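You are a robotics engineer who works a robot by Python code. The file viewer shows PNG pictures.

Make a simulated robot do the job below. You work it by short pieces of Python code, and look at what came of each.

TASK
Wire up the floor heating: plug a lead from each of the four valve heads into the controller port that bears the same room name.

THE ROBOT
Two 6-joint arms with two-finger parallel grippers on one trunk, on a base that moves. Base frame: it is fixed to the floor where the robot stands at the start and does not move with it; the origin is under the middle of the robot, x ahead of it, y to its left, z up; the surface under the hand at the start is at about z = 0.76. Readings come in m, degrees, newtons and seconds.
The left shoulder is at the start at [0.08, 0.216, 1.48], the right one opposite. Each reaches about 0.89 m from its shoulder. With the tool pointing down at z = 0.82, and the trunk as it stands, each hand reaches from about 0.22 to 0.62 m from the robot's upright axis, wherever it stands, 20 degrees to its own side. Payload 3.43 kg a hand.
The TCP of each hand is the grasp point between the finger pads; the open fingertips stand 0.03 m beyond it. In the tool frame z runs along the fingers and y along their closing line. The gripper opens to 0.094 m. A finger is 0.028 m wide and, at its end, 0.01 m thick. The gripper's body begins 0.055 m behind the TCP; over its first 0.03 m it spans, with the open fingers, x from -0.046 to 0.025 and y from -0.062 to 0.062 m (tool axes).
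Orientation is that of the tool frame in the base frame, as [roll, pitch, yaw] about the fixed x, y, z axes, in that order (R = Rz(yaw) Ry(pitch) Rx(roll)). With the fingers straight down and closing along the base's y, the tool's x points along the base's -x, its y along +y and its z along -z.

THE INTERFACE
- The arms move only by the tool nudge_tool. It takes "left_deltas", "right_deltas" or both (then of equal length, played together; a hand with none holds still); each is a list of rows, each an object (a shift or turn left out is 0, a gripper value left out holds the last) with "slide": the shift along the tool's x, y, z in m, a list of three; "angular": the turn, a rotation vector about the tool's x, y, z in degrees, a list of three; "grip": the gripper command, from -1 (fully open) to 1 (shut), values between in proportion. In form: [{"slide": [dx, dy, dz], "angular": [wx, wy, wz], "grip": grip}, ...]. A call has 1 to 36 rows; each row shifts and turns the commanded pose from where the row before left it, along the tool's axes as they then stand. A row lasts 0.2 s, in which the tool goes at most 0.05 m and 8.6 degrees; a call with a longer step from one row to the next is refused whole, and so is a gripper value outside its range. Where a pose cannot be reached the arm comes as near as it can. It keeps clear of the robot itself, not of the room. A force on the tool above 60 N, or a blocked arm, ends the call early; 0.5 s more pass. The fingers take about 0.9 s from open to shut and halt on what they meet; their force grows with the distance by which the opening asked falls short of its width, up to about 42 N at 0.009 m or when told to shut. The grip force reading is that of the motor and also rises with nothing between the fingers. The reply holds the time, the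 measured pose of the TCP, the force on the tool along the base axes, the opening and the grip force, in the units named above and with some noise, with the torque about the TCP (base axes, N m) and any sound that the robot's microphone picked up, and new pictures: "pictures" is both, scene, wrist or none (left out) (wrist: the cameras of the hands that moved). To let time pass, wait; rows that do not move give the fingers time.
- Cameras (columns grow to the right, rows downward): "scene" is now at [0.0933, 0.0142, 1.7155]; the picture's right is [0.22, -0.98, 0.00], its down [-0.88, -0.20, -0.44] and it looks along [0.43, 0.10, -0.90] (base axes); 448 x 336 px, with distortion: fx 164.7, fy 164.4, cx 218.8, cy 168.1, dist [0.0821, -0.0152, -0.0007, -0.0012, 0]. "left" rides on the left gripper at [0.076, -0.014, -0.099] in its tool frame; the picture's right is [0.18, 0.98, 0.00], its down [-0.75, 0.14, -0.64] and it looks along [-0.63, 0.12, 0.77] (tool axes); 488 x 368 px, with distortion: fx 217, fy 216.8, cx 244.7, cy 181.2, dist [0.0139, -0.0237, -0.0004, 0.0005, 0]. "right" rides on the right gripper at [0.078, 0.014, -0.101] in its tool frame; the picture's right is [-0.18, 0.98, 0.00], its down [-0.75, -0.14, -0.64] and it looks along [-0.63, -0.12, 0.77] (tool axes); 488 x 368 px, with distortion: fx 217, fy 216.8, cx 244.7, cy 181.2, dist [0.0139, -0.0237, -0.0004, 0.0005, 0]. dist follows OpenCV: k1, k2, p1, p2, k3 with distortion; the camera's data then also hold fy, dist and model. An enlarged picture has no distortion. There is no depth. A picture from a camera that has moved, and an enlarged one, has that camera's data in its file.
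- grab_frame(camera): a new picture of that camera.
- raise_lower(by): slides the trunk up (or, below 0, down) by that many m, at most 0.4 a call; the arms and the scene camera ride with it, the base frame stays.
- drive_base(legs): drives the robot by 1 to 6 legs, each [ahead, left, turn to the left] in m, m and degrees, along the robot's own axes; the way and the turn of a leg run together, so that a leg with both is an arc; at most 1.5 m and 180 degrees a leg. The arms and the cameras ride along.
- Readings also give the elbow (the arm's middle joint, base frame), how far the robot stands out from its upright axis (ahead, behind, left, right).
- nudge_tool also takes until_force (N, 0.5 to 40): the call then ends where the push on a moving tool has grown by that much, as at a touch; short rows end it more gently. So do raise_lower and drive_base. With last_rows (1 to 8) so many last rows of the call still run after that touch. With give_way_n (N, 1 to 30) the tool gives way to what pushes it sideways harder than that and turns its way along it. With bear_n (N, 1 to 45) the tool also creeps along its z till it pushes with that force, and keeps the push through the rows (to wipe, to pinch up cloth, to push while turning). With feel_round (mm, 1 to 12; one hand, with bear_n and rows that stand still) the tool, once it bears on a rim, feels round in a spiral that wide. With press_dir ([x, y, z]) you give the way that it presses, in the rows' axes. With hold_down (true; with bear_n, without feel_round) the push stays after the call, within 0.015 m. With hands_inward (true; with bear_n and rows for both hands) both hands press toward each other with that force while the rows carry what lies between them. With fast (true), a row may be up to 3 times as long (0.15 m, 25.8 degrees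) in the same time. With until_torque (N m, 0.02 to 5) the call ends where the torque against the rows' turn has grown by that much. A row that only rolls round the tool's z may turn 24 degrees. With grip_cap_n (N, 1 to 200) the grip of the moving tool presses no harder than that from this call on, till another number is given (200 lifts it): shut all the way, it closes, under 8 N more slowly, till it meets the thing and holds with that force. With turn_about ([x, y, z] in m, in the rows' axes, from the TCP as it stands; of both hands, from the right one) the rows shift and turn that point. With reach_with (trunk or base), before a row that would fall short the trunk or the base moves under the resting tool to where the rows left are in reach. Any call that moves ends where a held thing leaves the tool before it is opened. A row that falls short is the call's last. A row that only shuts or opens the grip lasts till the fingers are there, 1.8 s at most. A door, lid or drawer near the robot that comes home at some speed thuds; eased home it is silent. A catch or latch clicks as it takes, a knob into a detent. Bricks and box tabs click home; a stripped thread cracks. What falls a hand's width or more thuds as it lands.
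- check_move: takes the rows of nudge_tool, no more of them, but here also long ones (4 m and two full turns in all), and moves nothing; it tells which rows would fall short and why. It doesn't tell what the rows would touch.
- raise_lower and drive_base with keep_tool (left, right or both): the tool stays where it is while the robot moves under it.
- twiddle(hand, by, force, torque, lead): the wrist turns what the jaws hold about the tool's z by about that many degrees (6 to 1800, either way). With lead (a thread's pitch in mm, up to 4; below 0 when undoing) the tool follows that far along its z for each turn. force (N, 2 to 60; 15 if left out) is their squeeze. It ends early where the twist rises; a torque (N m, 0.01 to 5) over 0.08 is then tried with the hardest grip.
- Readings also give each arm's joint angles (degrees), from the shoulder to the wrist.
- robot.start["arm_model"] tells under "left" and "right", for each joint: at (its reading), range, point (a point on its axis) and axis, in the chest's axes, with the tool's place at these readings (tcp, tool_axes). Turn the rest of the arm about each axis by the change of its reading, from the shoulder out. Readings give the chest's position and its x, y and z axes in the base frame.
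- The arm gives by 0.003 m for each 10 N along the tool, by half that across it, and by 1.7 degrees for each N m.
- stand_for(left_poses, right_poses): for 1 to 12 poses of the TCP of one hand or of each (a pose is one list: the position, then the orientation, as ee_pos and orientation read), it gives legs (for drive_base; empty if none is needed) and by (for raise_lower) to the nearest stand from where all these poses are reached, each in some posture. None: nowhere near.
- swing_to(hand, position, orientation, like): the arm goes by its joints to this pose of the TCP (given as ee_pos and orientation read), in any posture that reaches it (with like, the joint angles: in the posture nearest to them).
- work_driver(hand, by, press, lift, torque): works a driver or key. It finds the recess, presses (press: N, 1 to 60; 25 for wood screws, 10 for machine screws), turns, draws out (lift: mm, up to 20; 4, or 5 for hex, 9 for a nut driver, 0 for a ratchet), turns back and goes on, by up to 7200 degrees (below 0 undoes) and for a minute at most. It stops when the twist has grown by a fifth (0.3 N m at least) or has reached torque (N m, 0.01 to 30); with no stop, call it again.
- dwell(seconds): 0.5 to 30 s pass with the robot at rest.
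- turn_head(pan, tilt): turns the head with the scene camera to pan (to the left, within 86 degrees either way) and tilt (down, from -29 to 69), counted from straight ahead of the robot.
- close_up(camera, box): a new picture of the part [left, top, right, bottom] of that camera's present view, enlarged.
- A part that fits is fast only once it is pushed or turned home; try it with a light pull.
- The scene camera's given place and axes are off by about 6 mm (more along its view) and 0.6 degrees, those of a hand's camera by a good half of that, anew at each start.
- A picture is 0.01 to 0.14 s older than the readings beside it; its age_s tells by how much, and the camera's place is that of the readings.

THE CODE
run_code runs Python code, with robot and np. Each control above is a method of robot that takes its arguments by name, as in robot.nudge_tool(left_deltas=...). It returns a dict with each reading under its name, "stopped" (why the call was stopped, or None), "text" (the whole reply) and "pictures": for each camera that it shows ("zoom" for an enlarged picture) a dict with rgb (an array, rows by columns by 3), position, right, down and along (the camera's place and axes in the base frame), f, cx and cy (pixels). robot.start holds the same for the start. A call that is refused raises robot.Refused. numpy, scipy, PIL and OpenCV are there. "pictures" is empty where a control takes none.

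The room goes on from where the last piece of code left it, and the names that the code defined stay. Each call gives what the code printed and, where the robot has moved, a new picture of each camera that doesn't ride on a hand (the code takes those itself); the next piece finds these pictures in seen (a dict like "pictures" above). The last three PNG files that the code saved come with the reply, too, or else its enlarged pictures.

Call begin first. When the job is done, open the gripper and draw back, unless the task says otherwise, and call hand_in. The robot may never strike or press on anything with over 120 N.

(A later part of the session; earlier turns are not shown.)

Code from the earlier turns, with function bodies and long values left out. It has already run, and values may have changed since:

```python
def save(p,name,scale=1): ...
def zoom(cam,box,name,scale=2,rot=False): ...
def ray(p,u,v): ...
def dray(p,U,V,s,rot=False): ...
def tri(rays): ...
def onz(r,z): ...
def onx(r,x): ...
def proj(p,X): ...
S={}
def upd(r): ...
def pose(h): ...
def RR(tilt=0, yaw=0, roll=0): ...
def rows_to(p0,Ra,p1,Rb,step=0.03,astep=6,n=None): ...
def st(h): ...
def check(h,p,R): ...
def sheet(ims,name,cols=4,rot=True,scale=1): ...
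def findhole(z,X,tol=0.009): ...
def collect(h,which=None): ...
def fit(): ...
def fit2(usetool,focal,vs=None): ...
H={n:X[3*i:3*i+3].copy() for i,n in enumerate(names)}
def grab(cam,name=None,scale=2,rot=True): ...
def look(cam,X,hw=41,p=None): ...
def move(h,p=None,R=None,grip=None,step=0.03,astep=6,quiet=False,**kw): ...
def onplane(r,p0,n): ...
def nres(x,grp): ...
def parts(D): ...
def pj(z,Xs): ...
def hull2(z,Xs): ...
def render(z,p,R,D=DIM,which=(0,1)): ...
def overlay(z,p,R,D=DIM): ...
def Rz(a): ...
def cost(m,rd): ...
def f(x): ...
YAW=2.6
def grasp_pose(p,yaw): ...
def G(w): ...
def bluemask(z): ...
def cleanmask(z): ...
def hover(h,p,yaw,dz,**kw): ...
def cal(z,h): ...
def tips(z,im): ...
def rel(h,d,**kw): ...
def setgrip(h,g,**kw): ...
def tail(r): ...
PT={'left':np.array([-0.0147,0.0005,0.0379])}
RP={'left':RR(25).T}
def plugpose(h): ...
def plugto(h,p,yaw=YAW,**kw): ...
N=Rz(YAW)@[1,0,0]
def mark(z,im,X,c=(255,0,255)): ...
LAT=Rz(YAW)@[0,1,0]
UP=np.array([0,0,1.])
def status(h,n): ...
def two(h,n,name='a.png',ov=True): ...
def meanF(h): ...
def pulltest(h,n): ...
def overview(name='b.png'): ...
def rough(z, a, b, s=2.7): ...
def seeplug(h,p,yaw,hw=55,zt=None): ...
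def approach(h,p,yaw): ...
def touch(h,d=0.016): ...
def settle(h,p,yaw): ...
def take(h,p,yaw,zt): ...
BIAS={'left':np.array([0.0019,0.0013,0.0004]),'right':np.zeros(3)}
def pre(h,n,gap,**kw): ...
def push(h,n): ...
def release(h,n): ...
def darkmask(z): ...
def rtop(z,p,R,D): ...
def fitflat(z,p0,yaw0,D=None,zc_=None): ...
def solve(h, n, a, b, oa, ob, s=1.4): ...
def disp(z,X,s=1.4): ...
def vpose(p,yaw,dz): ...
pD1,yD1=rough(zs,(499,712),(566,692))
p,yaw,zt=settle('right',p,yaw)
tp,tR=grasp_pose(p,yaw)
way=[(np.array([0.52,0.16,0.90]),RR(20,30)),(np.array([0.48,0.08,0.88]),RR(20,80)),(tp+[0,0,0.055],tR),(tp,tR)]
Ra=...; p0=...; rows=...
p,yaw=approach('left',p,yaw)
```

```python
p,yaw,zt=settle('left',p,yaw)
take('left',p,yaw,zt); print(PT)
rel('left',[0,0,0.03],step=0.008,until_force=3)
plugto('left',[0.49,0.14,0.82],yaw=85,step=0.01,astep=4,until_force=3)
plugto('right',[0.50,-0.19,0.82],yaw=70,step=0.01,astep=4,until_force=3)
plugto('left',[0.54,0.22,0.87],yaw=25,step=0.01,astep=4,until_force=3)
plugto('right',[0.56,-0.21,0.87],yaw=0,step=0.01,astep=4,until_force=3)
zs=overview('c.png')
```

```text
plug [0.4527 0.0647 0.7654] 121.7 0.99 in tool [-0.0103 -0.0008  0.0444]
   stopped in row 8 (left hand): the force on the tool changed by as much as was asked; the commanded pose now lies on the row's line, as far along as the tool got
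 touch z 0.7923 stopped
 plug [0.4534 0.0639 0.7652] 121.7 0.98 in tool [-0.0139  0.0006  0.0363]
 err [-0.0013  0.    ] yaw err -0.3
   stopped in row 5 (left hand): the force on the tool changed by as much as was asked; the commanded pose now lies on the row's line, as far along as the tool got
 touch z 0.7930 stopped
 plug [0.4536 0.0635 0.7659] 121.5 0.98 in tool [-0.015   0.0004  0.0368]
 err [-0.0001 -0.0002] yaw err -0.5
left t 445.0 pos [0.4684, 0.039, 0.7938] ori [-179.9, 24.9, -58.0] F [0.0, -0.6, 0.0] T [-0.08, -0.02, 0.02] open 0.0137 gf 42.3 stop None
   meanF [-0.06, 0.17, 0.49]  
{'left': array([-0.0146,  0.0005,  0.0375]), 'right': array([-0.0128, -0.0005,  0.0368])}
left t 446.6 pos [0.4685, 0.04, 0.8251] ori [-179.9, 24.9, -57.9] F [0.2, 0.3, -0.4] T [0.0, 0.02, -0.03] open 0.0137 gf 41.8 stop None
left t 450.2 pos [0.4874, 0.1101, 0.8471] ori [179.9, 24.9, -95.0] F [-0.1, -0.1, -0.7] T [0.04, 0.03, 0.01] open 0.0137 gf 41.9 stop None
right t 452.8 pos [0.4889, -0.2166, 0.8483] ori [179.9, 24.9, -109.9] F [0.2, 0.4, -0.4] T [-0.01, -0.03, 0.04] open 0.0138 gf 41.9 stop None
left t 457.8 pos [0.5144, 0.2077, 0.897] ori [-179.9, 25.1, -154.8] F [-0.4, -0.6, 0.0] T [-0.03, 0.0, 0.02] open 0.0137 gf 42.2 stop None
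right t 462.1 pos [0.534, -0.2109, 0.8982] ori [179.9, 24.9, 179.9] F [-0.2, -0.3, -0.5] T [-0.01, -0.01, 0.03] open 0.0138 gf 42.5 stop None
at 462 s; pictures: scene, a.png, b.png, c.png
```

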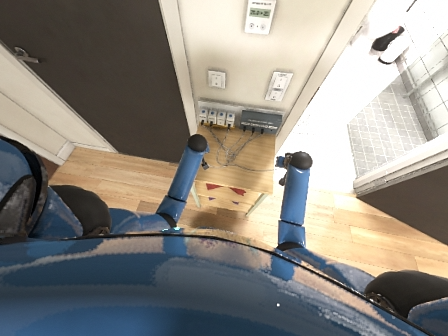

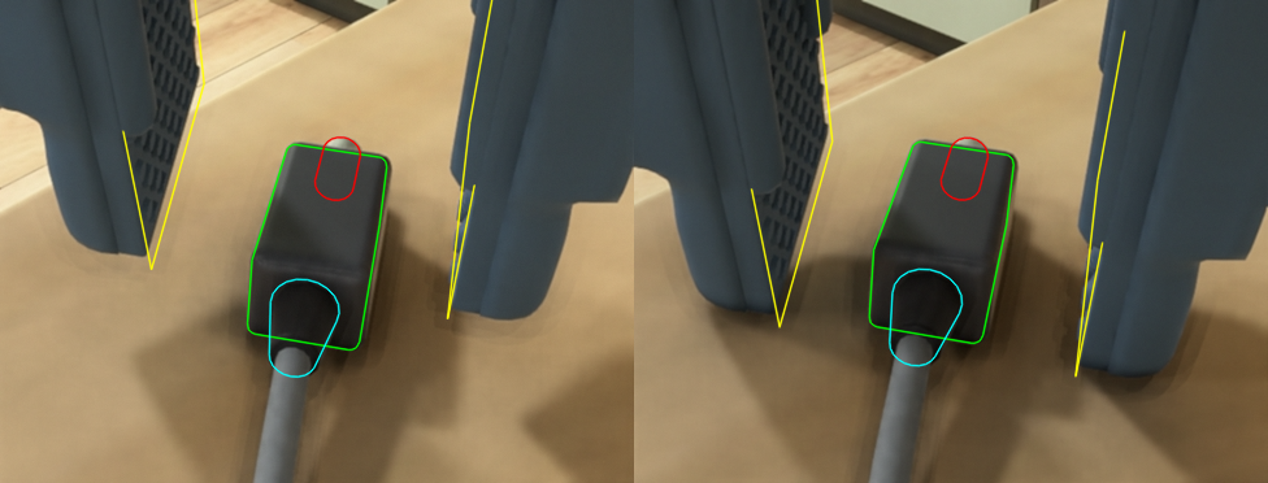

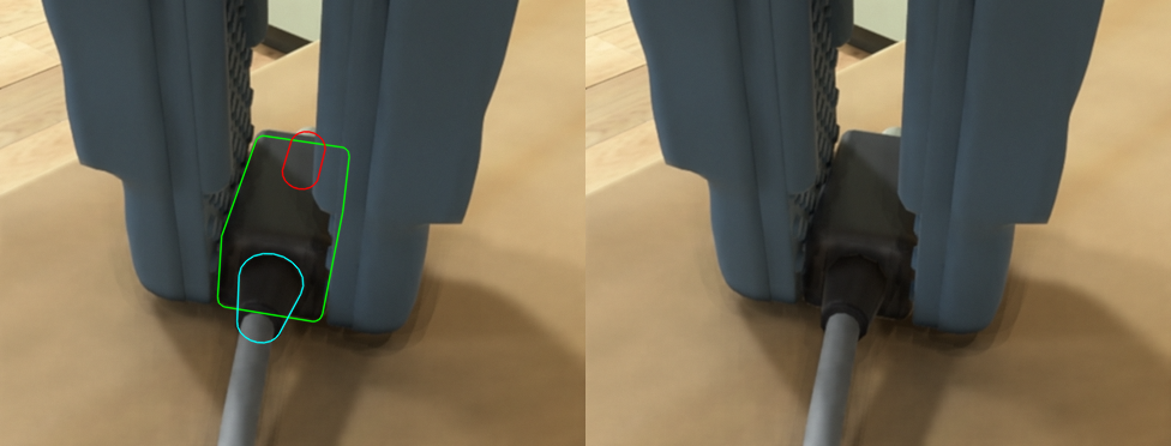

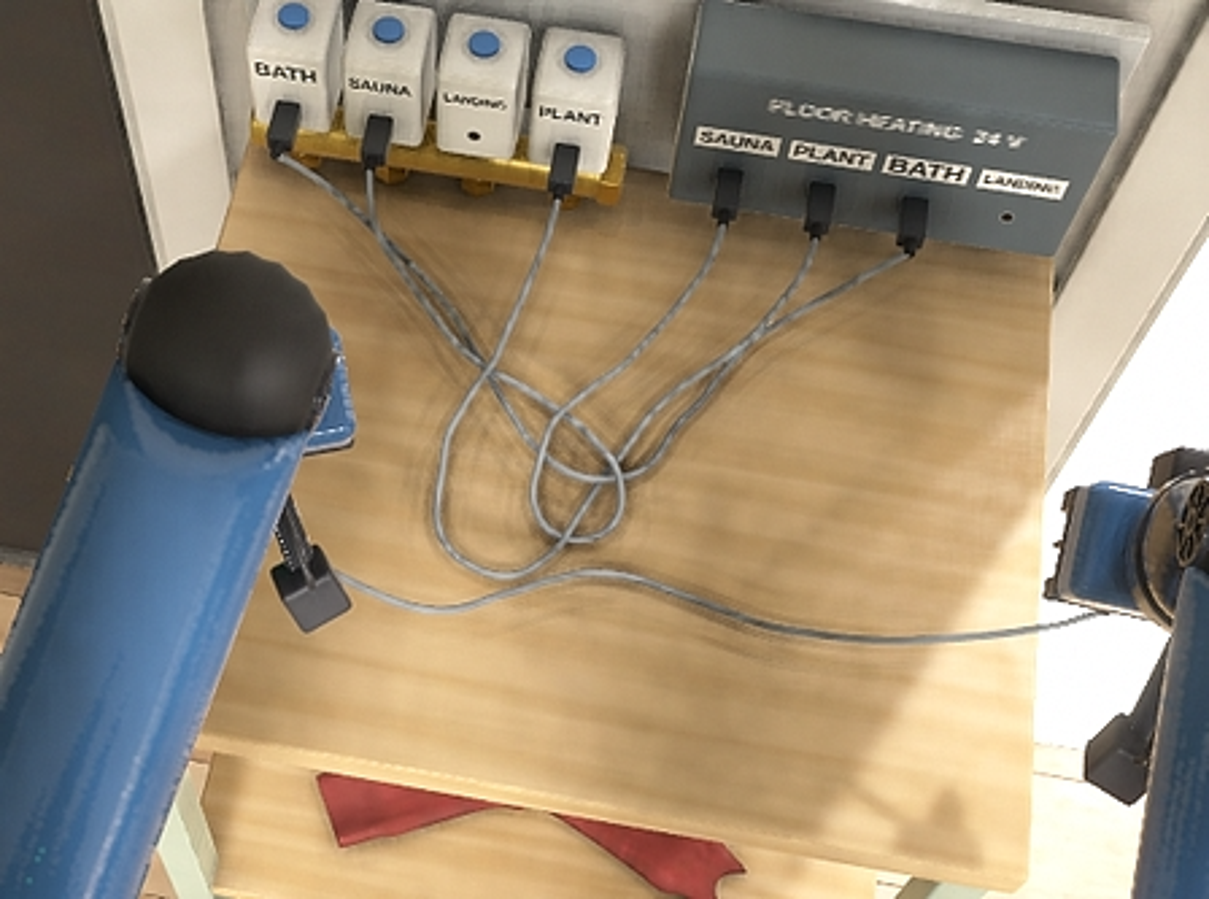

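```python
def plugs2(pl,yl,pr,yr,step=0.01,**kw):
    T={}
    for h,p,y in(('left',pl,yl),('right',pr,yr)):
        R=Rz(y)@RP[h].T; T[h]=pose(h)+(np.array(p)-R@PT[h],R)
    n=max(len(rows_to(*T[h],step=step,astep=4)) for h in T)
    r=upd(robot.nudge_tool(left_deltas=rows_to(*T['left'],n=n),right_deltas=rows_to(*T['right'],n=n),**kw))
    st('left');st('right');print(tail(r))
plugs2([0.58,0.21,0.91],2.6,[0.58,-0.20,0.91],2.6,until_force=3)
r=upd(robot.raise_lower(by=-0.12,keep_tool='both')); print(tail(r),S['chest position'])
plugs2([0.70,0.20,0.90],2.6,[0.70,-0.19,0.90],2.6,until_force=3)
plugs2(H['vL']-N*0.05+UP*0.015,2.6,[0.70,-0.13,0.885],30,until_force=3)
BIAS['left']=np.array([0.001,0.0008,0.0])
pre('left','vL',0.006,step=0.005,astep=3,until_force=3)
print(meanF('left')); status('left','vL')
zs=overview('b.png'); grab('right','r.png')
a,b=two('left','vL','c.png'); print(disp(a,H['vL']),disp(b,H['vL'])+[683,0])
```

```text
left t 464.7 pos [0.5512, 0.208, 0.9389] ori [-179.6, 25.0, -177.6] F [0.4, -0.3, -0.2] T [-0.03, 0.0, 0.0] open 0.0137 gf 42.1 stop None
right t 464.7 pos [0.5518, -0.1987, 0.9377] ori [179.8, 25.0, -177.5] F [-0.2, 1.0, -0.1] T [0.0, 0.0, 0.03] open 0.0135 gf 42.1 stop None

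 [0.0005, -0.0003, 1.2625]
left t 473.0 pos [0.6706, 0.1973, 0.9295] ori [179.7, 25.1, -177.5] F [-0.6, -0.6, 0.2] T [0.0, -0.03, -0.01] open 0.0137 gf 41.3 stop None
right t 473.0 pos [0.6746, -0.1926, 0.9279] ori [-179.8, 25.3, -177.5] F [-0.3, -0.5, -0.5] T [-0.02, -0.02, 0.01] open 0.0135 gf 42.6 stop None

left t 476.6 pos [0.6946, 0.146, 0.8724] ori [179.7, 25.1, -177.5] F [-0.5, 0.3, 0.1] T [0.0, 0.03, 0.03] open 0.0137 gf 41.7 stop None
right t 476.6 pos [0.676, -0.142, 0.9118] ori [-179.8, 25.1, -149.7] F [-0.6, -0.3, -0.7] T [-0.01, 0.05, -0.02] open 0.0135 gf 41.8 stop None

left t 478.9 pos [0.7291, 0.1491, 0.86] ori [-179.7, 24.9, -177.4] F [0.6, 0.8, 0.3] T [-0.03, 0.03, 0.0] open 0.0137 gf 41.8 stop None
[0.51 0.26 0.22]
   plug face rel hole (along,left,up) mm [-15.7   0.8   0.8]
[352.7816 217.7601] [1086.2871  227.5568]
at 480 s; pictures: scene, b.png, r.png, c.png
```

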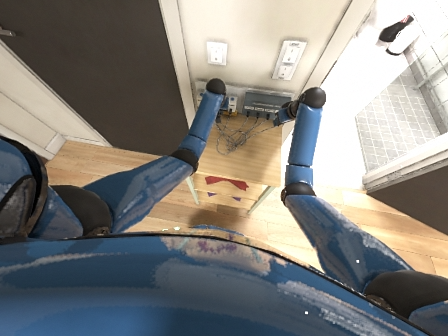

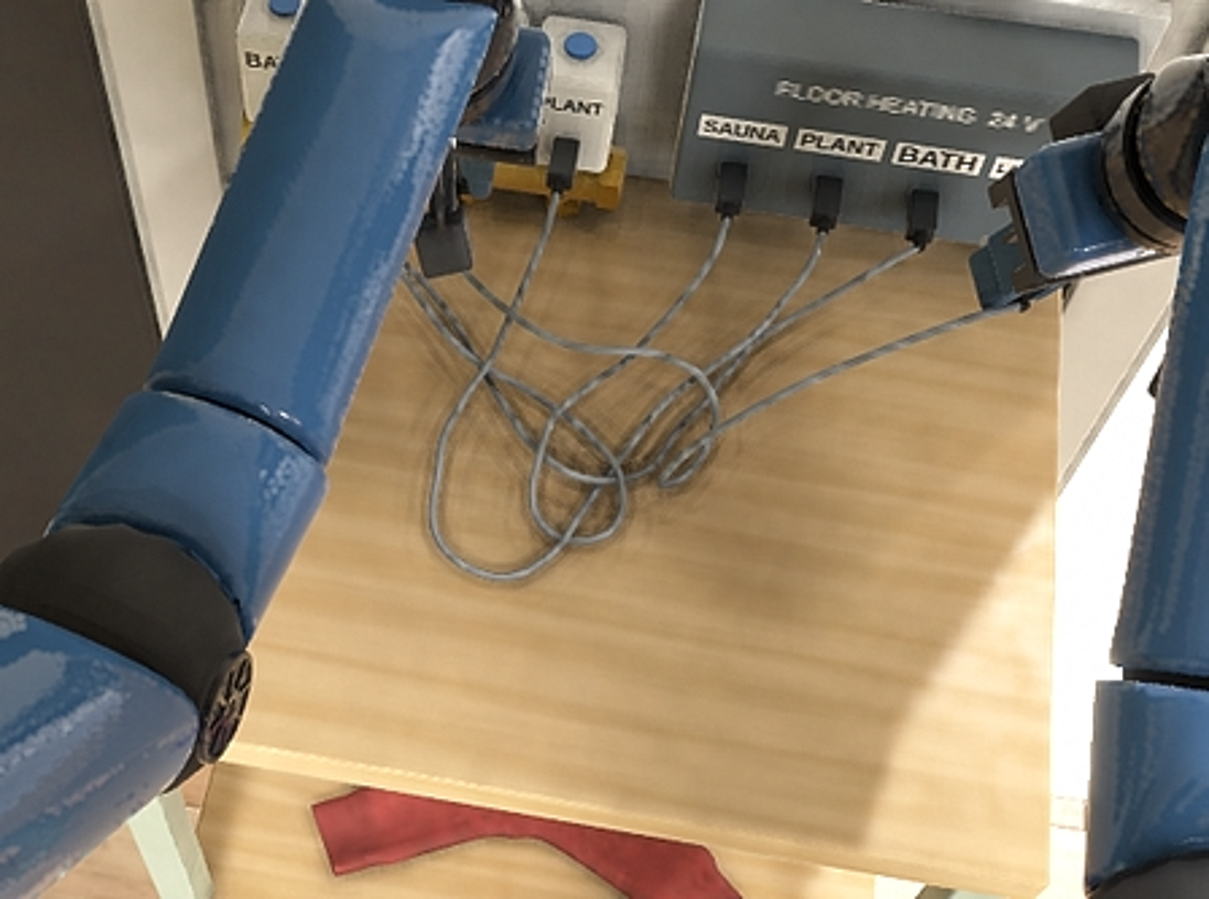

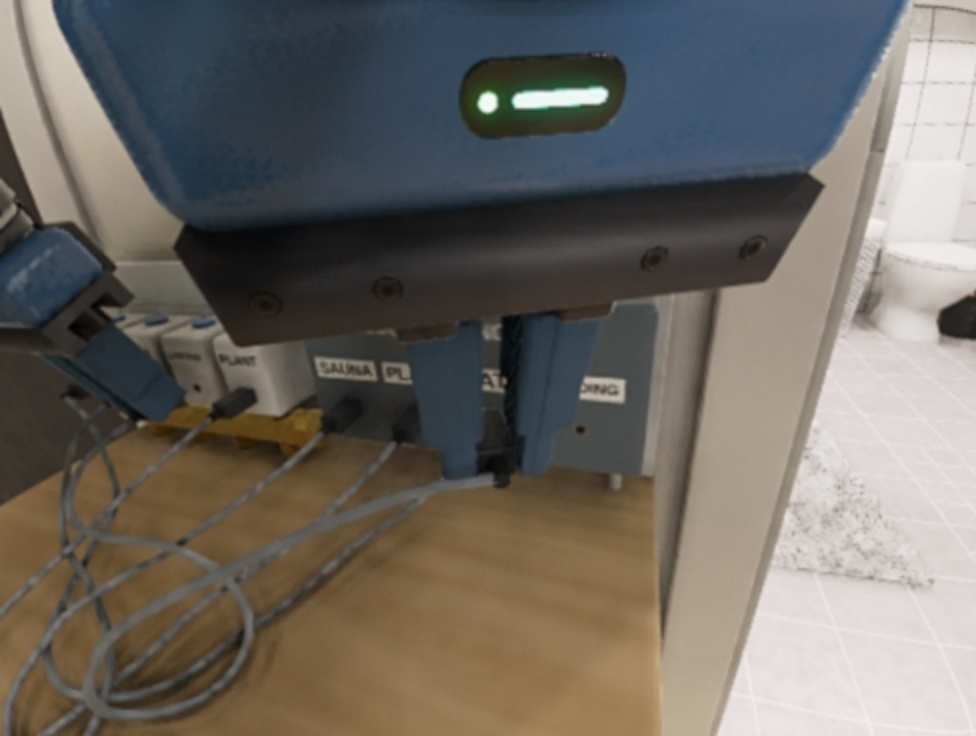

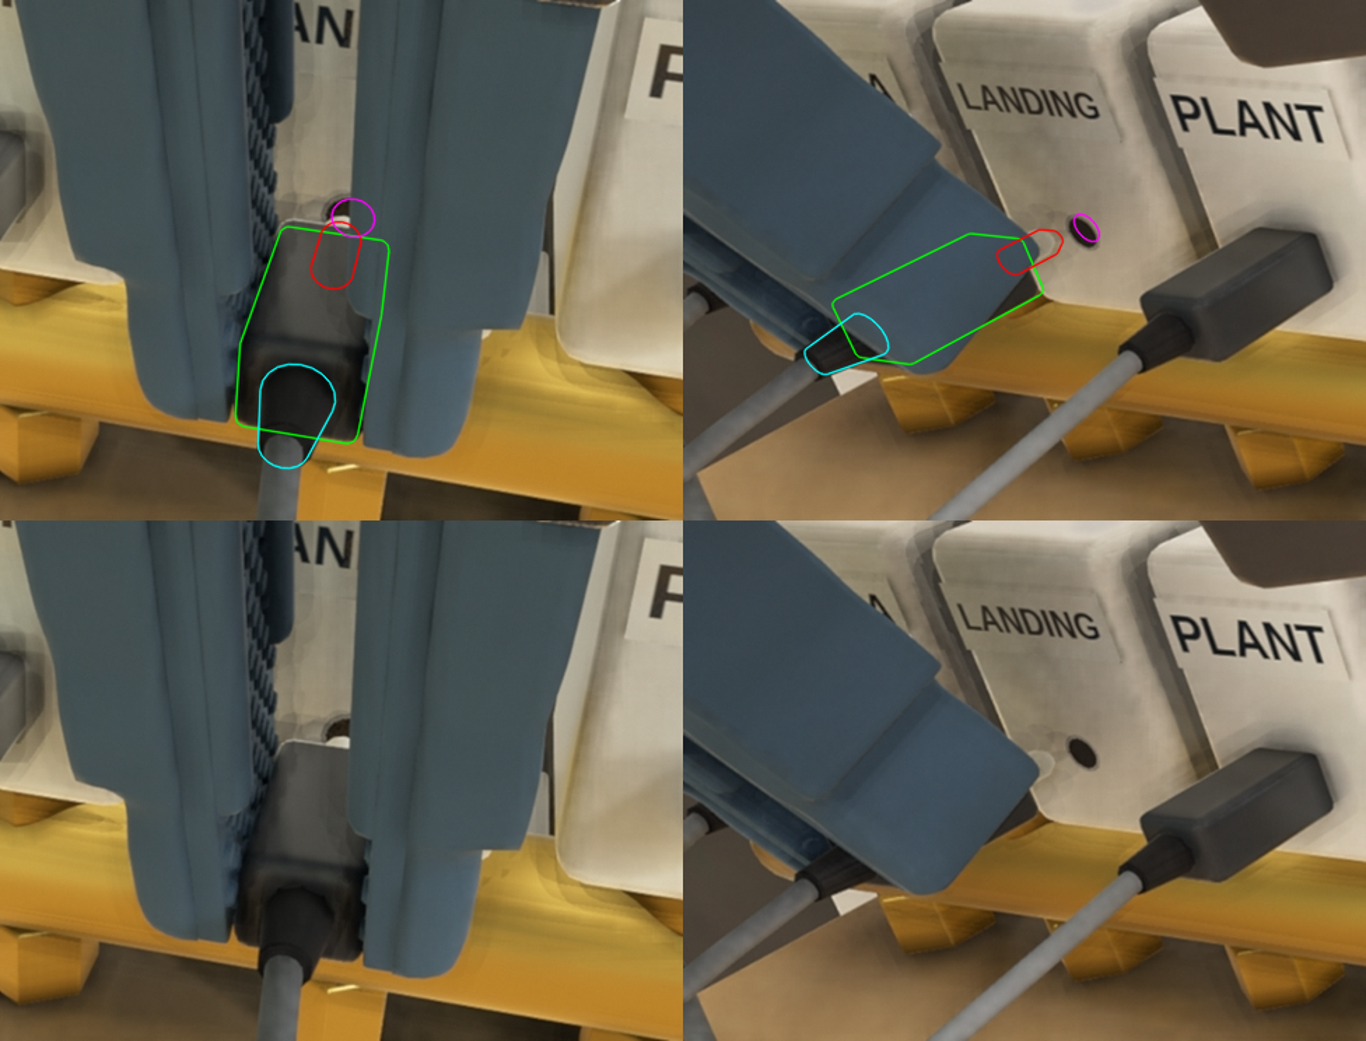

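```python
e=solve('left','vL',a,b,(-5,5),(4,2.5))
rel('left',Rz(YAW)@[-0.013-e[0],-e[1],-e[2]],step=0.002)
status('left','vL'); a,b=two('left','vL','b.png',ov=False)
ok=push('left','vL'); print(ok)
a,b=two('left','vL',ov=False)
```

```text
bias [ 0.9  0.7 -1.3] resid [ 0.1 -0.7 -0.   1. ] true plug face rel hole [-16.7   0.2   2.1]
left t 480.5 pos [0.7322, 0.1489, 0.858] ori [-179.7, 25.0, -177.5] F [0.0, 0.2, -0.4] T [-0.01, 0.03, -0.01] open 0.0137 gf 42.1 stop None
   plug face rel hole (along,left,up) mm [-12.6   0.8  -1.4]
   stopped in row 13 (left hand): the force on the tool changed by as much as was asked; the commanded pose now lies on the row's line, as far along as the tool got
[-1.17 -0.01  0.14]
   plug face rel hole (along,left,up) mm [-4.   0.7 -0.3]
   heard: snap | stopped in row 13 (left hand): the force on the tool changed by as much as was asked; the commanded pose now lies on the row's line, as far along as the tool got
[-3.72  0.14  0.2 ]
   plug face rel hole (along,left,up) mm [0.5 1.2 1. ]
   F [-3.36 -0.78  0.1 ] along 0.5
   F [-2.82  0.    0.44] along 0.5
   F [-2.92 -0.7   0.98] along 0.5
   F [-1.18 -0.41 -0.91] along 0.5
   F [-1.13 -0.44 -1.87] along 0.5
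   F [ 1.07 -0.01 -1.01] along 0.5
   F [ 2.19  0.44 -0.91] along 0.5
True
at 494 s; pictures: scene, b.png, a.png
```

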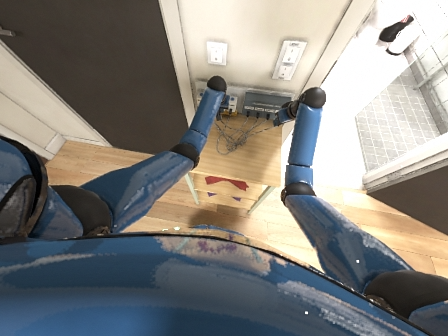

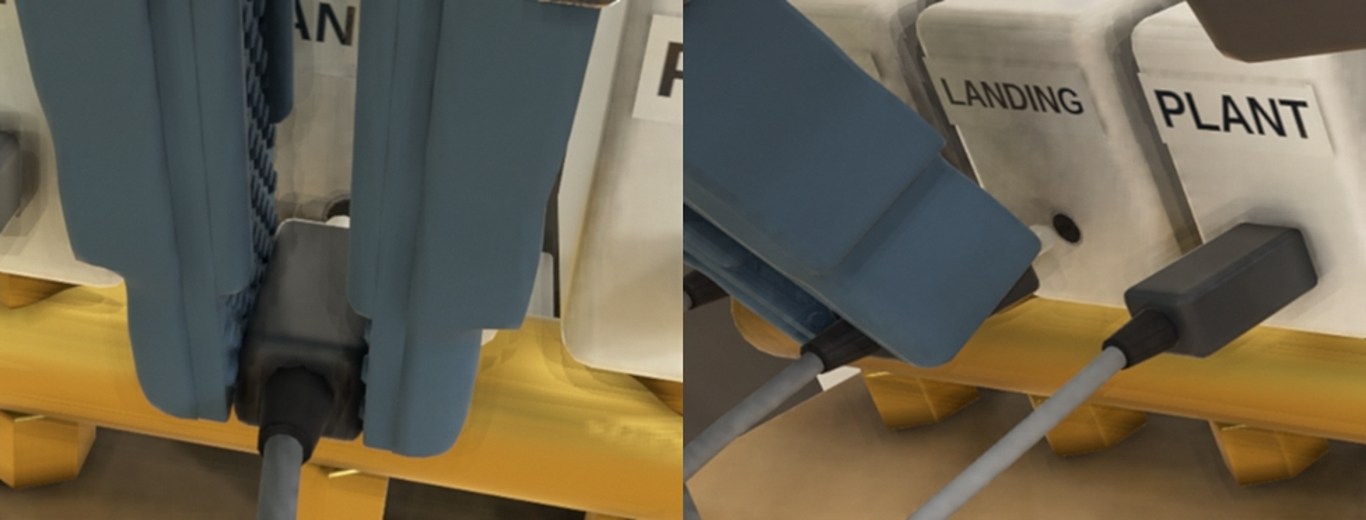

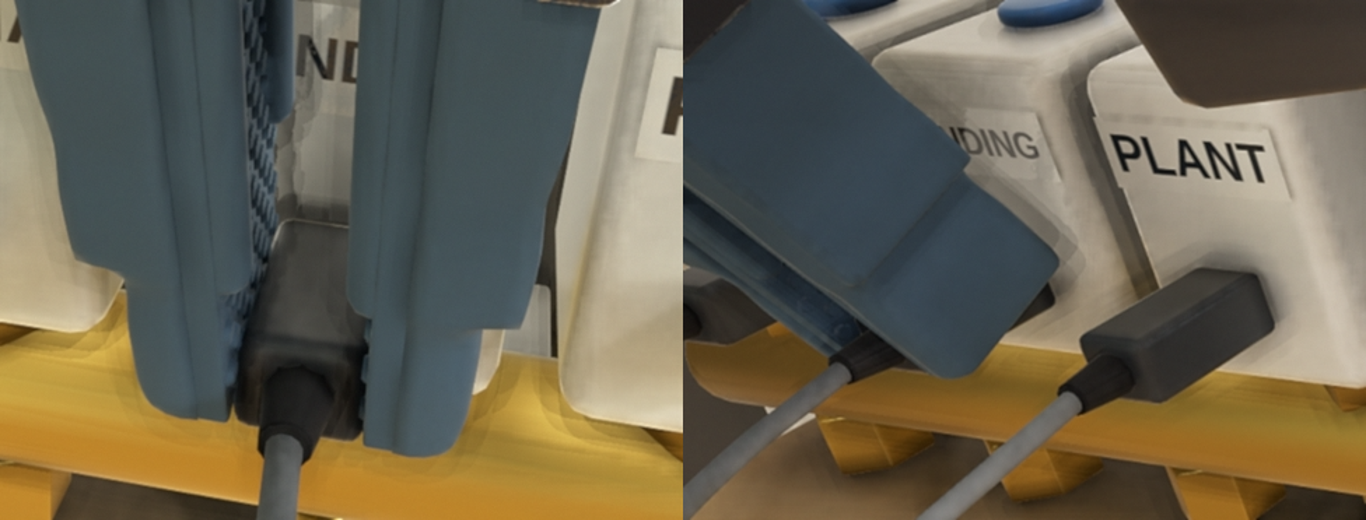

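```python
release('left','vL')
BIAS['right']=np.array([-0.0025,-0.0004,0.0004])
plugto('right',H['cL']-N*0.045+UP*0.01,step=0.008,astep=3,until_force=3)
pre('right','cL',0.006,step=0.005,astep=3,until_force=3)
move('left',[0.69,0.08,0.93],RR(33,-57),grip=-1)
print(meanF('right')); status('right','cL')
a,b=two('right','cL','c.png'); print(disp(a,H['cL']),disp(b,H['cL'])+[683,0])
```

```text
stopped in row 8 (left hand): the force on the tool changed by as much as was asked; the commanded pose now lies on the row's line, as far along as the tool got
[-3.8   0.15  0.24]
   plug face rel hole (along,left,up) mm [0.5 1.2 1.1]
left t 498.1 pos [0.746, 0.1502, 0.8609] ori [-179.5, 24.9, -177.6] F [0.5, 0.2, 0.2] T [0.0, 0.01, 0.0] open 0.0275 gf 0.0 stop None
   meanF [0.37, 0.06, 0.11]  
left t 500.2 pos [0.699, 0.1468, 0.9184] ori [-179.4, 24.9, -177.7] F [0.4, 0.4, -0.9] T [0.0, 0.05, 0.01] open 0.0275 gf 0.1 stop None
right t 503.5 pos [0.7127, -0.1549, 0.868] ori [-179.8, 24.7, -177.1] F [-0.3, -0.4, 0.3] T [-0.01, 0.01, -0.01] open 0.0135 gf 41.4 stop None
right t 505.3 pos [0.7434, -0.156, 0.8599] ori [-179.9, 25.2, -177.7] F [-0.7, -0.4, -0.5] T [-0.01, 0.0, -0.01] open 0.0135 gf 42.2 stop None
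left t 507.7 pos [0.6895, 0.0799, 0.9305] ori [179.7, 32.7, 123.3] F [0.7, -0.5, -1.1] T [-0.02, 0.03, 0.01] open 0.0941 gf 0.1 stop None
[ 0.2  -0.18 -0.36]
   plug face rel hole (along,left,up) mm [-16.9  -1.2   1.9]
[311.3848 220.2969] [956.3339 244.7085]
at 508 s; pictures: scene, c.png
```

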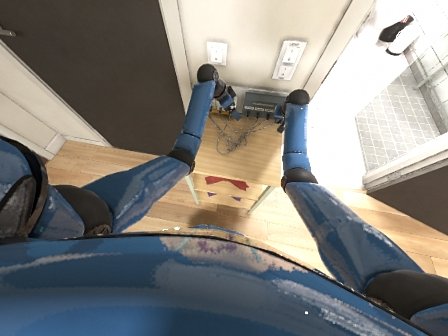

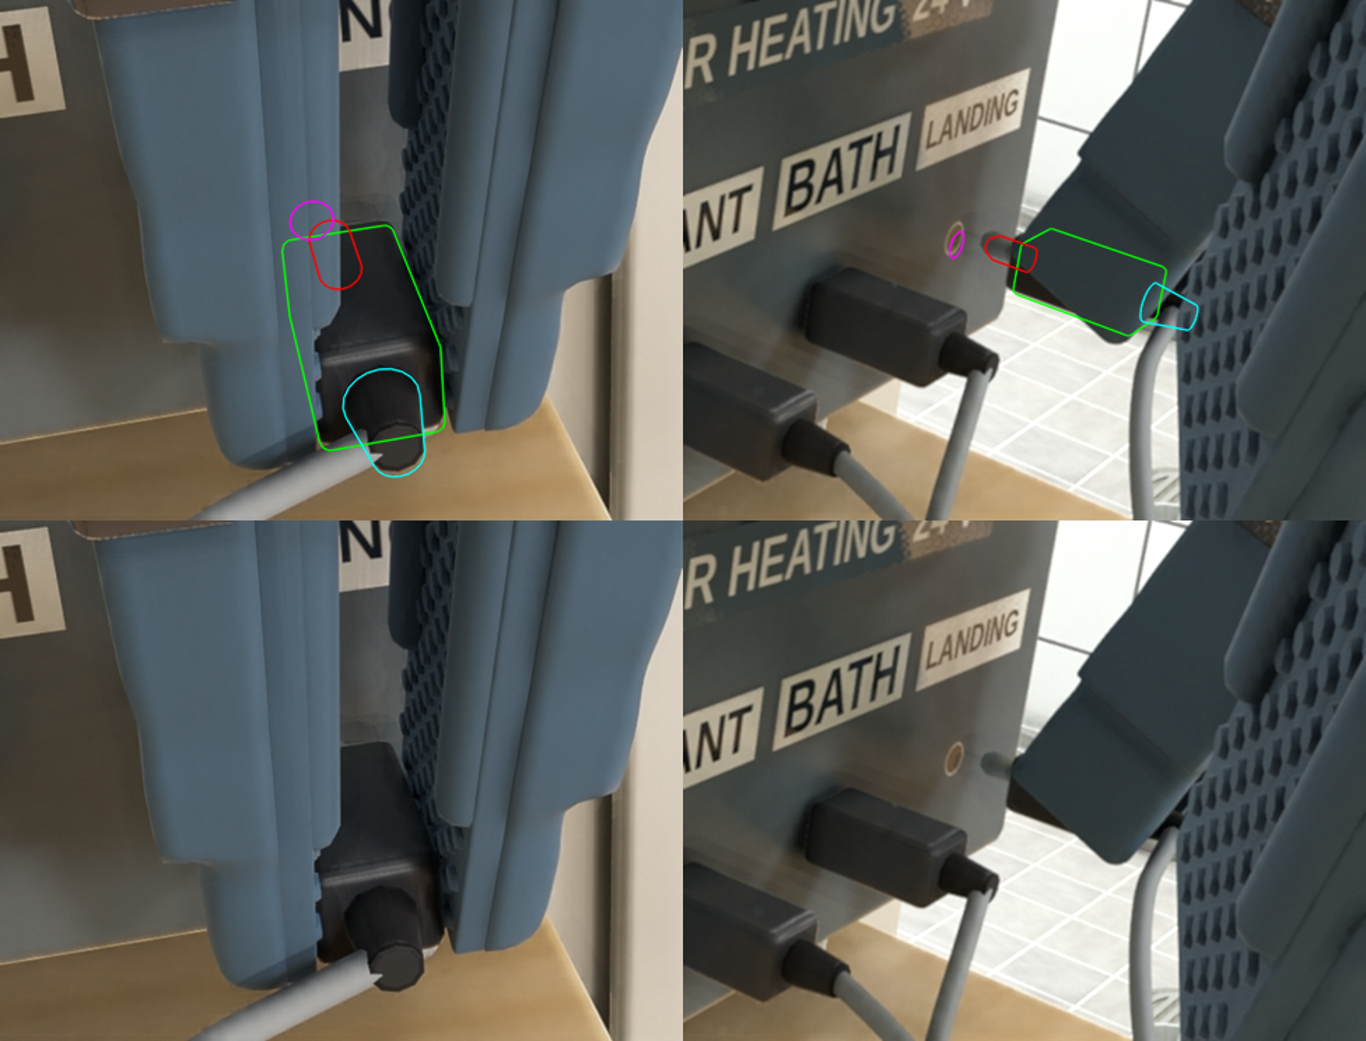

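```python
e=solve('right','cL',a,b,(-4,-4),(2,-2))
rel('right',Rz(YAW)@[-0.013-e[0],-e[1],-e[2]],step=0.002)
status('right','cL'); a,b=two('right','cL','b.png')
```

```text
bias [-0.6  0.6  1. ] resid [ 0.   0.4 -0.1 -0.7] true plug face rel hole [-16.2  -1.8   1. ]
right t 509.9 pos [0.7448, -0.155, 0.8593] ori [-179.9, 25.2, -177.7] F [0.4, 0.0, 0.1] T [-0.05, 0.0, 0.01] open 0.0135 gf 42.4 stop None
   plug face rel hole (along,left,up) mm [-15.1  -0.2   1.1]
at 510 s; pictures: scene, b.png
```

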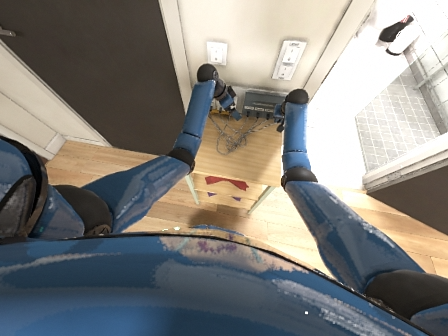

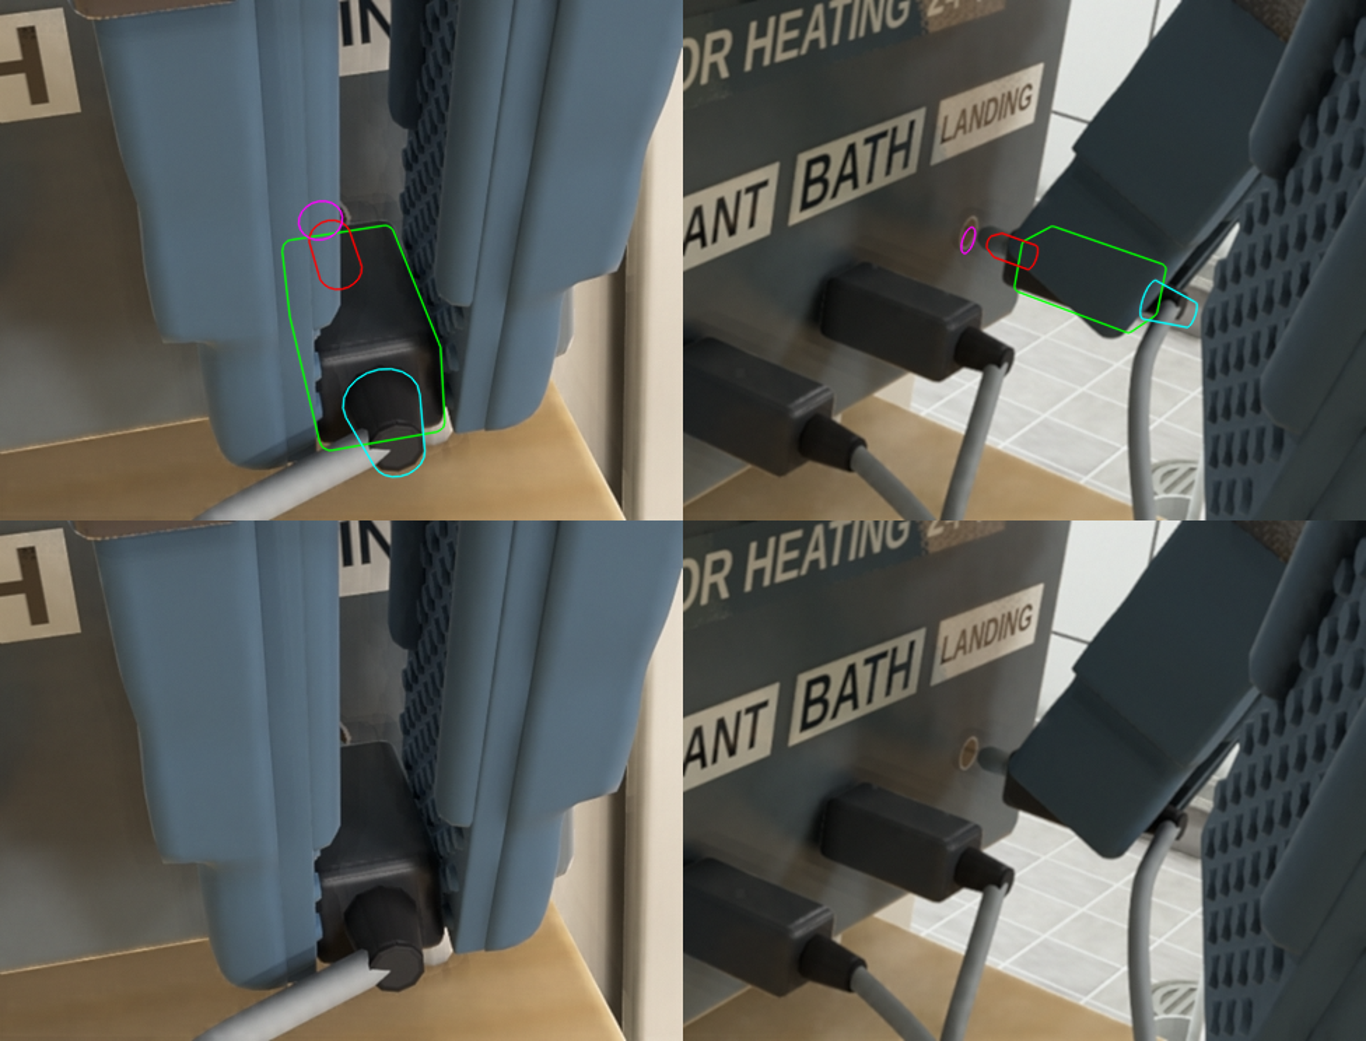

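```python
BIAS['right'][0]=-0.0025
ok=push('right','cL'); print(ok)
a,b=two('right','cL',ov=False)
```

```text
stopped in row 12 (right hand): the force on the tool changed by as much as was asked; the commanded pose now lies on the row's line, as far along as the tool got
[-1.92  1.35 -0.86]
   plug face rel hole (along,left,up) mm [-6.8  0.5 -0.1]
   heard: snap | stopped in row 13 (right hand): the force on the tool changed by as much as was asked; the commanded pose now lies on the row's line, as far along as the tool got
[-6.13  1.59 -0.73]
   plug face rel hole (along,left,up) mm [-2.7  0.9 -0. ]
   F [-5.48  1.59 -1.55] along -2.7
   F [-4.15  1.97 -1.93] along -2.8
   F [-1.79  2.14 -2.1 ] along -2.7
   F [ 0.22  2.47 -2.31] along -2.8
   F [ 0.41  2.84 -1.97] along -2.8
   F [ 3.12  1.69 -2.29] along -2.7
True
at 523 s; pictures: scene, a.png
```

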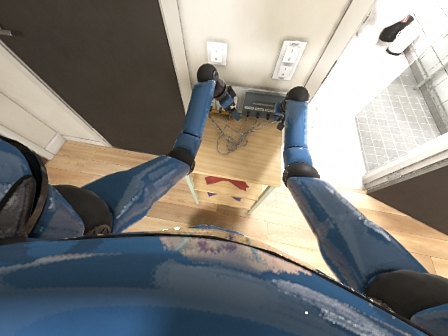

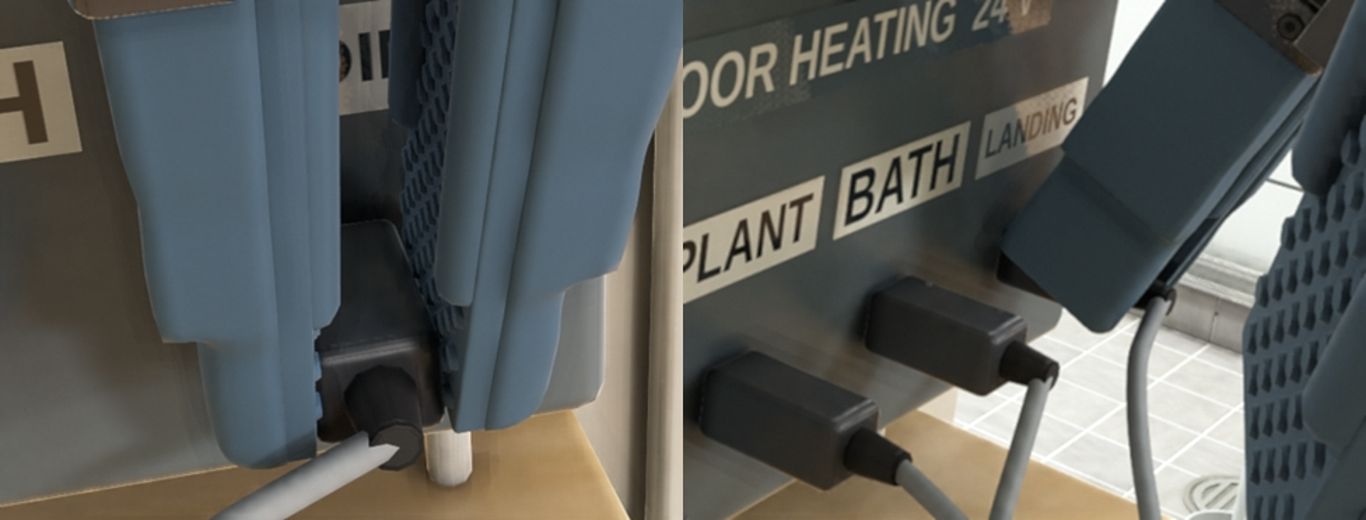

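```python
h='right'
r=rel(h,N*0.008,step=0.001,until_force=9,quiet=True); F=meanF(h); print(F); status(h,'cL')
if F@N<-2.5: rel(h,-N*0.001,quiet=True)
setgrip(h,G(0.028))
rel(h,-N*0.005+UP*0.022,step=0.006,quiet=True,until_force=4)
rel(h,-N*0.04+UP*0.04,step=0.02)
move('right',[0.62,-0.22,0.95],RR(25,10),grip=-1)
upd(robot.dwell(seconds=2))
z1=look('left',(H['cS']+H['cL'])/2-N*0.02+LAT*0.015,hw=65)
move('left',[0.60,0.32,0.97],RR(25,-20))
move('right',[0.69,-0.03,0.94],RR(34,62))
z2=look('right',(H['vS']+H['vL'])/2-N*0.02-LAT*0.01,hw=60)
move('right',[0.58,-0.28,0.97],RR(25,10))
sheet([z2['rgb']],'a.png',1,scale=2.2); sheet([z1['rgb']],'c.png',1,scale=2.2)
zs=overview()
```

```text
stopped in row 9 (right hand): the force on the tool changed by as much as was asked; the commanded pose now lies on the row's line, as far along as the tool got
[-3.95  2.16 -1.33]
   plug face rel hole (along,left,up) mm [-2.8  0.9 -0.1]
right t 527.1 pos [0.7589, -0.1545, 0.8593] ori [179.7, 25.1, -178.0] F [-0.3, 0.3, -1.5] T [-0.01, -0.03, 0.04] open 0.0278 gf 0.0 stop None
   meanF [-0.06, 0.04, 0.16]  
right t 529.6 pos [0.7114, -0.1571, 0.9204] ori [179.7, 25.1, -178.0] F [-0.5, 0.1, -0.6] T [0.0, 0.04, 0.02] open 0.0278 gf 0.0 stop None
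right t 530.9 pos [0.6207, -0.2198, 0.9507] ori [-179.8, 25.3, -169.7] F [0.2, -0.1, -0.3] T [0.01, 0.0, 0.0] open 0.0936 gf 0.1 stop None
left t 535.2 pos [0.6006, 0.3207, 0.9692] ori [179.8, 25.1, 160.0] F [0.2, -0.4, 0.6] T [0.01, 0.0, 0.05] open 0.0941 gf 0.0 stop None
right t 537.5 pos [0.6904, -0.0293, 0.9392] ori [179.6, 33.7, -117.8] F [-0.4, -0.9, -0.7] T [-0.01, -0.01, -0.01] open 0.0936 gf 0.0 stop None
right t 539.9 pos [0.5785, -0.2807, 0.9701] ori [-180.0, 25.0, -170.4] F [0.0, -0.4, -0.3] T [0.01, 0.01, -0.02] open 0.0936 gf 0.1 stop None
at 540 s; pictures: scene, a.png, c.png, b.png
```

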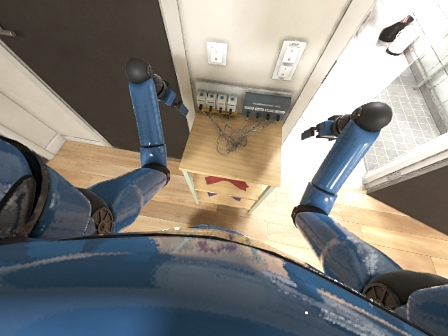

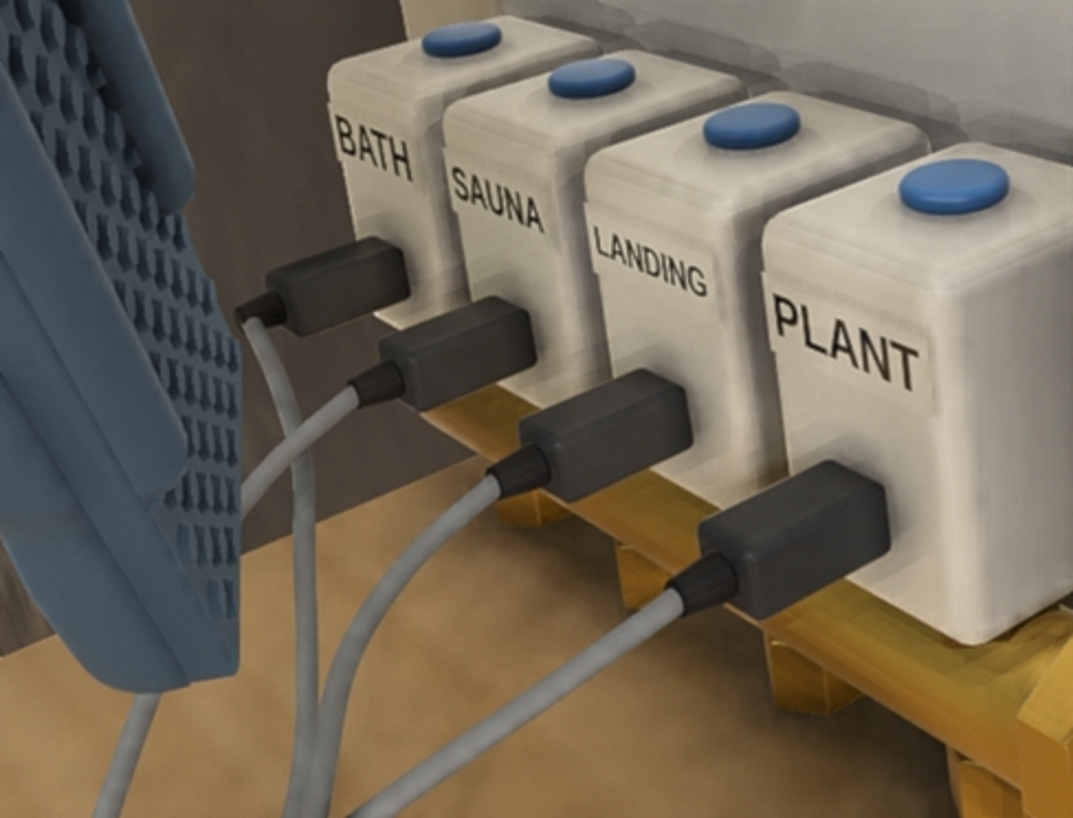

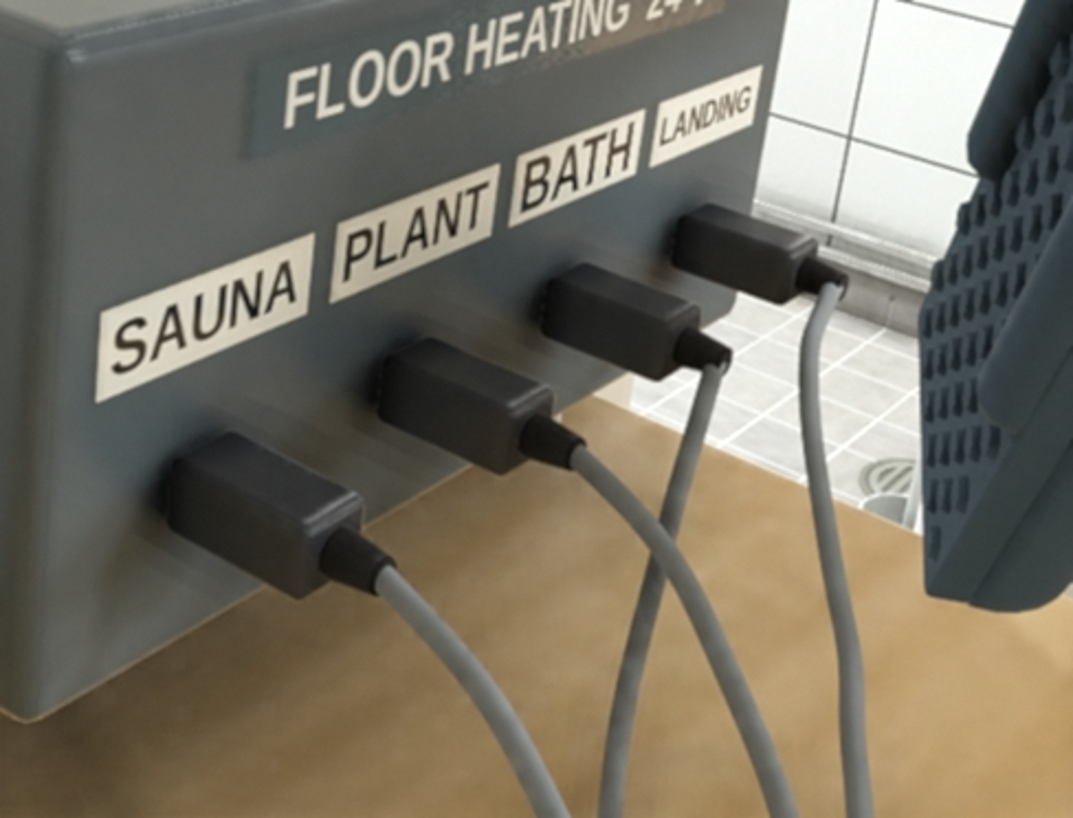

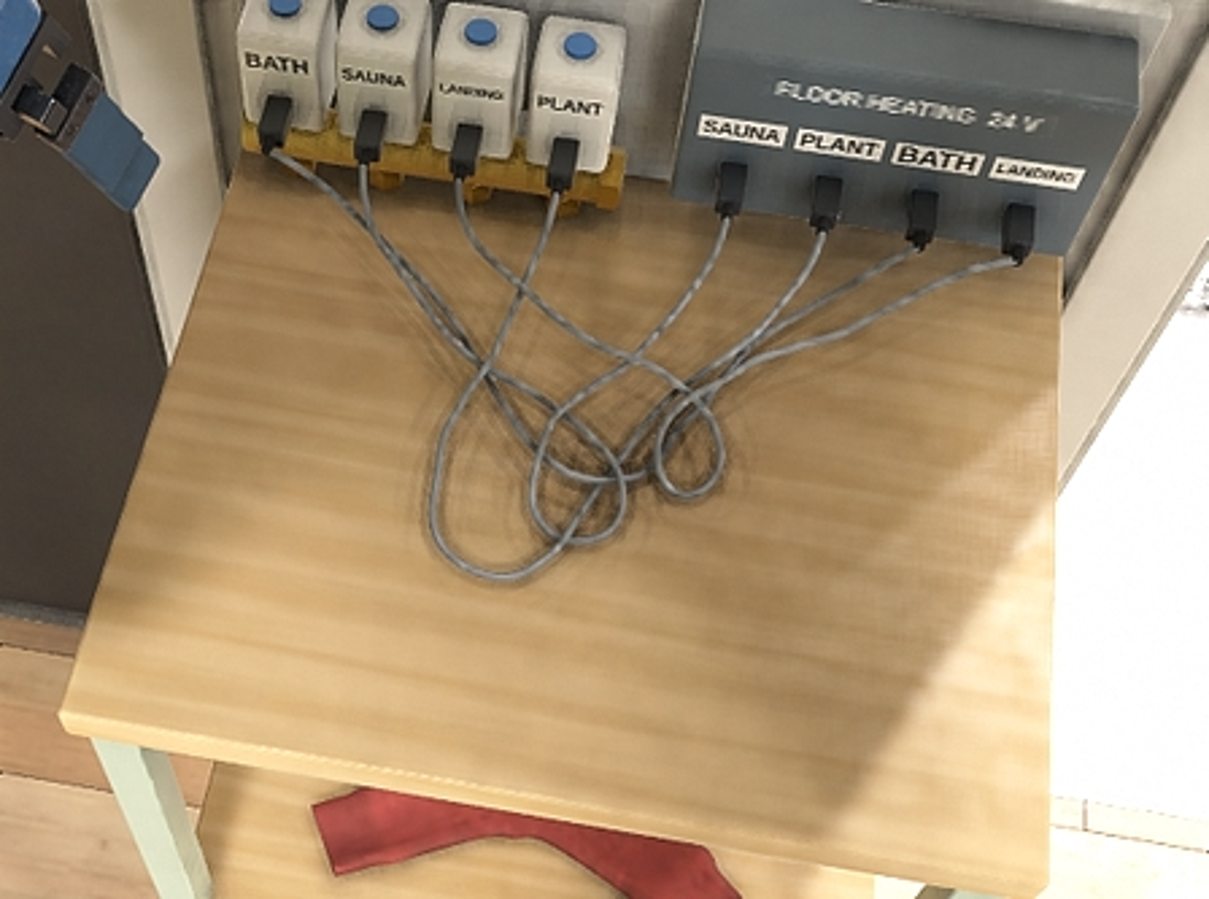

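```python
move('left',[0.50,0.32,1.0],RR(28,0),grip=-1)
move('right',[0.50,-0.28,1.0],RR(28,0),grip=-1)
r=upd(robot.dwell(seconds=3)); print(tail(r))
zoom('scene',[185,30,315,160],'a.png',2.4);
```

```text
left t 541.1 pos [0.5688, 0.3191, 0.9784] ori [179.6, 26.4, 166.4] F [-0.1, -0.2, 0.1] T [0.05, 0.02, -0.01] open 0.0941 gf 0.1 stop None
  OFF 0.0721 13.5 [17.3, 24.0, 0.0, 115.1, 14.3, -115.1, -22.1]
   left hand out of reach, approached as far as the arm can: row 2 (row 2: joint 5 at its end (1 is at the shoulder); short by 0.019 m and 3.0 degrees)
right t 541.8 pos [0.5589, -0.2799, 0.9768] ori [-180.0, 26.1, -172.7] F [1.3, 0.3, 0.7] T [0.01, -0.02, -0.02] open 0.0936 gf 0.1 stop None
  OFF 0.0633 7.5 [11.0, 21.4, 0.0, 119.1, 8.8, -115.3, -12.7]
   right hand out of reach, approached as far as the arm can: row 1 (row 1: joint 5 at its end (1 is at the shoulder); short by 0.008 m and 1.0 degrees)
at 545 s; pictures: scene, a.png
```

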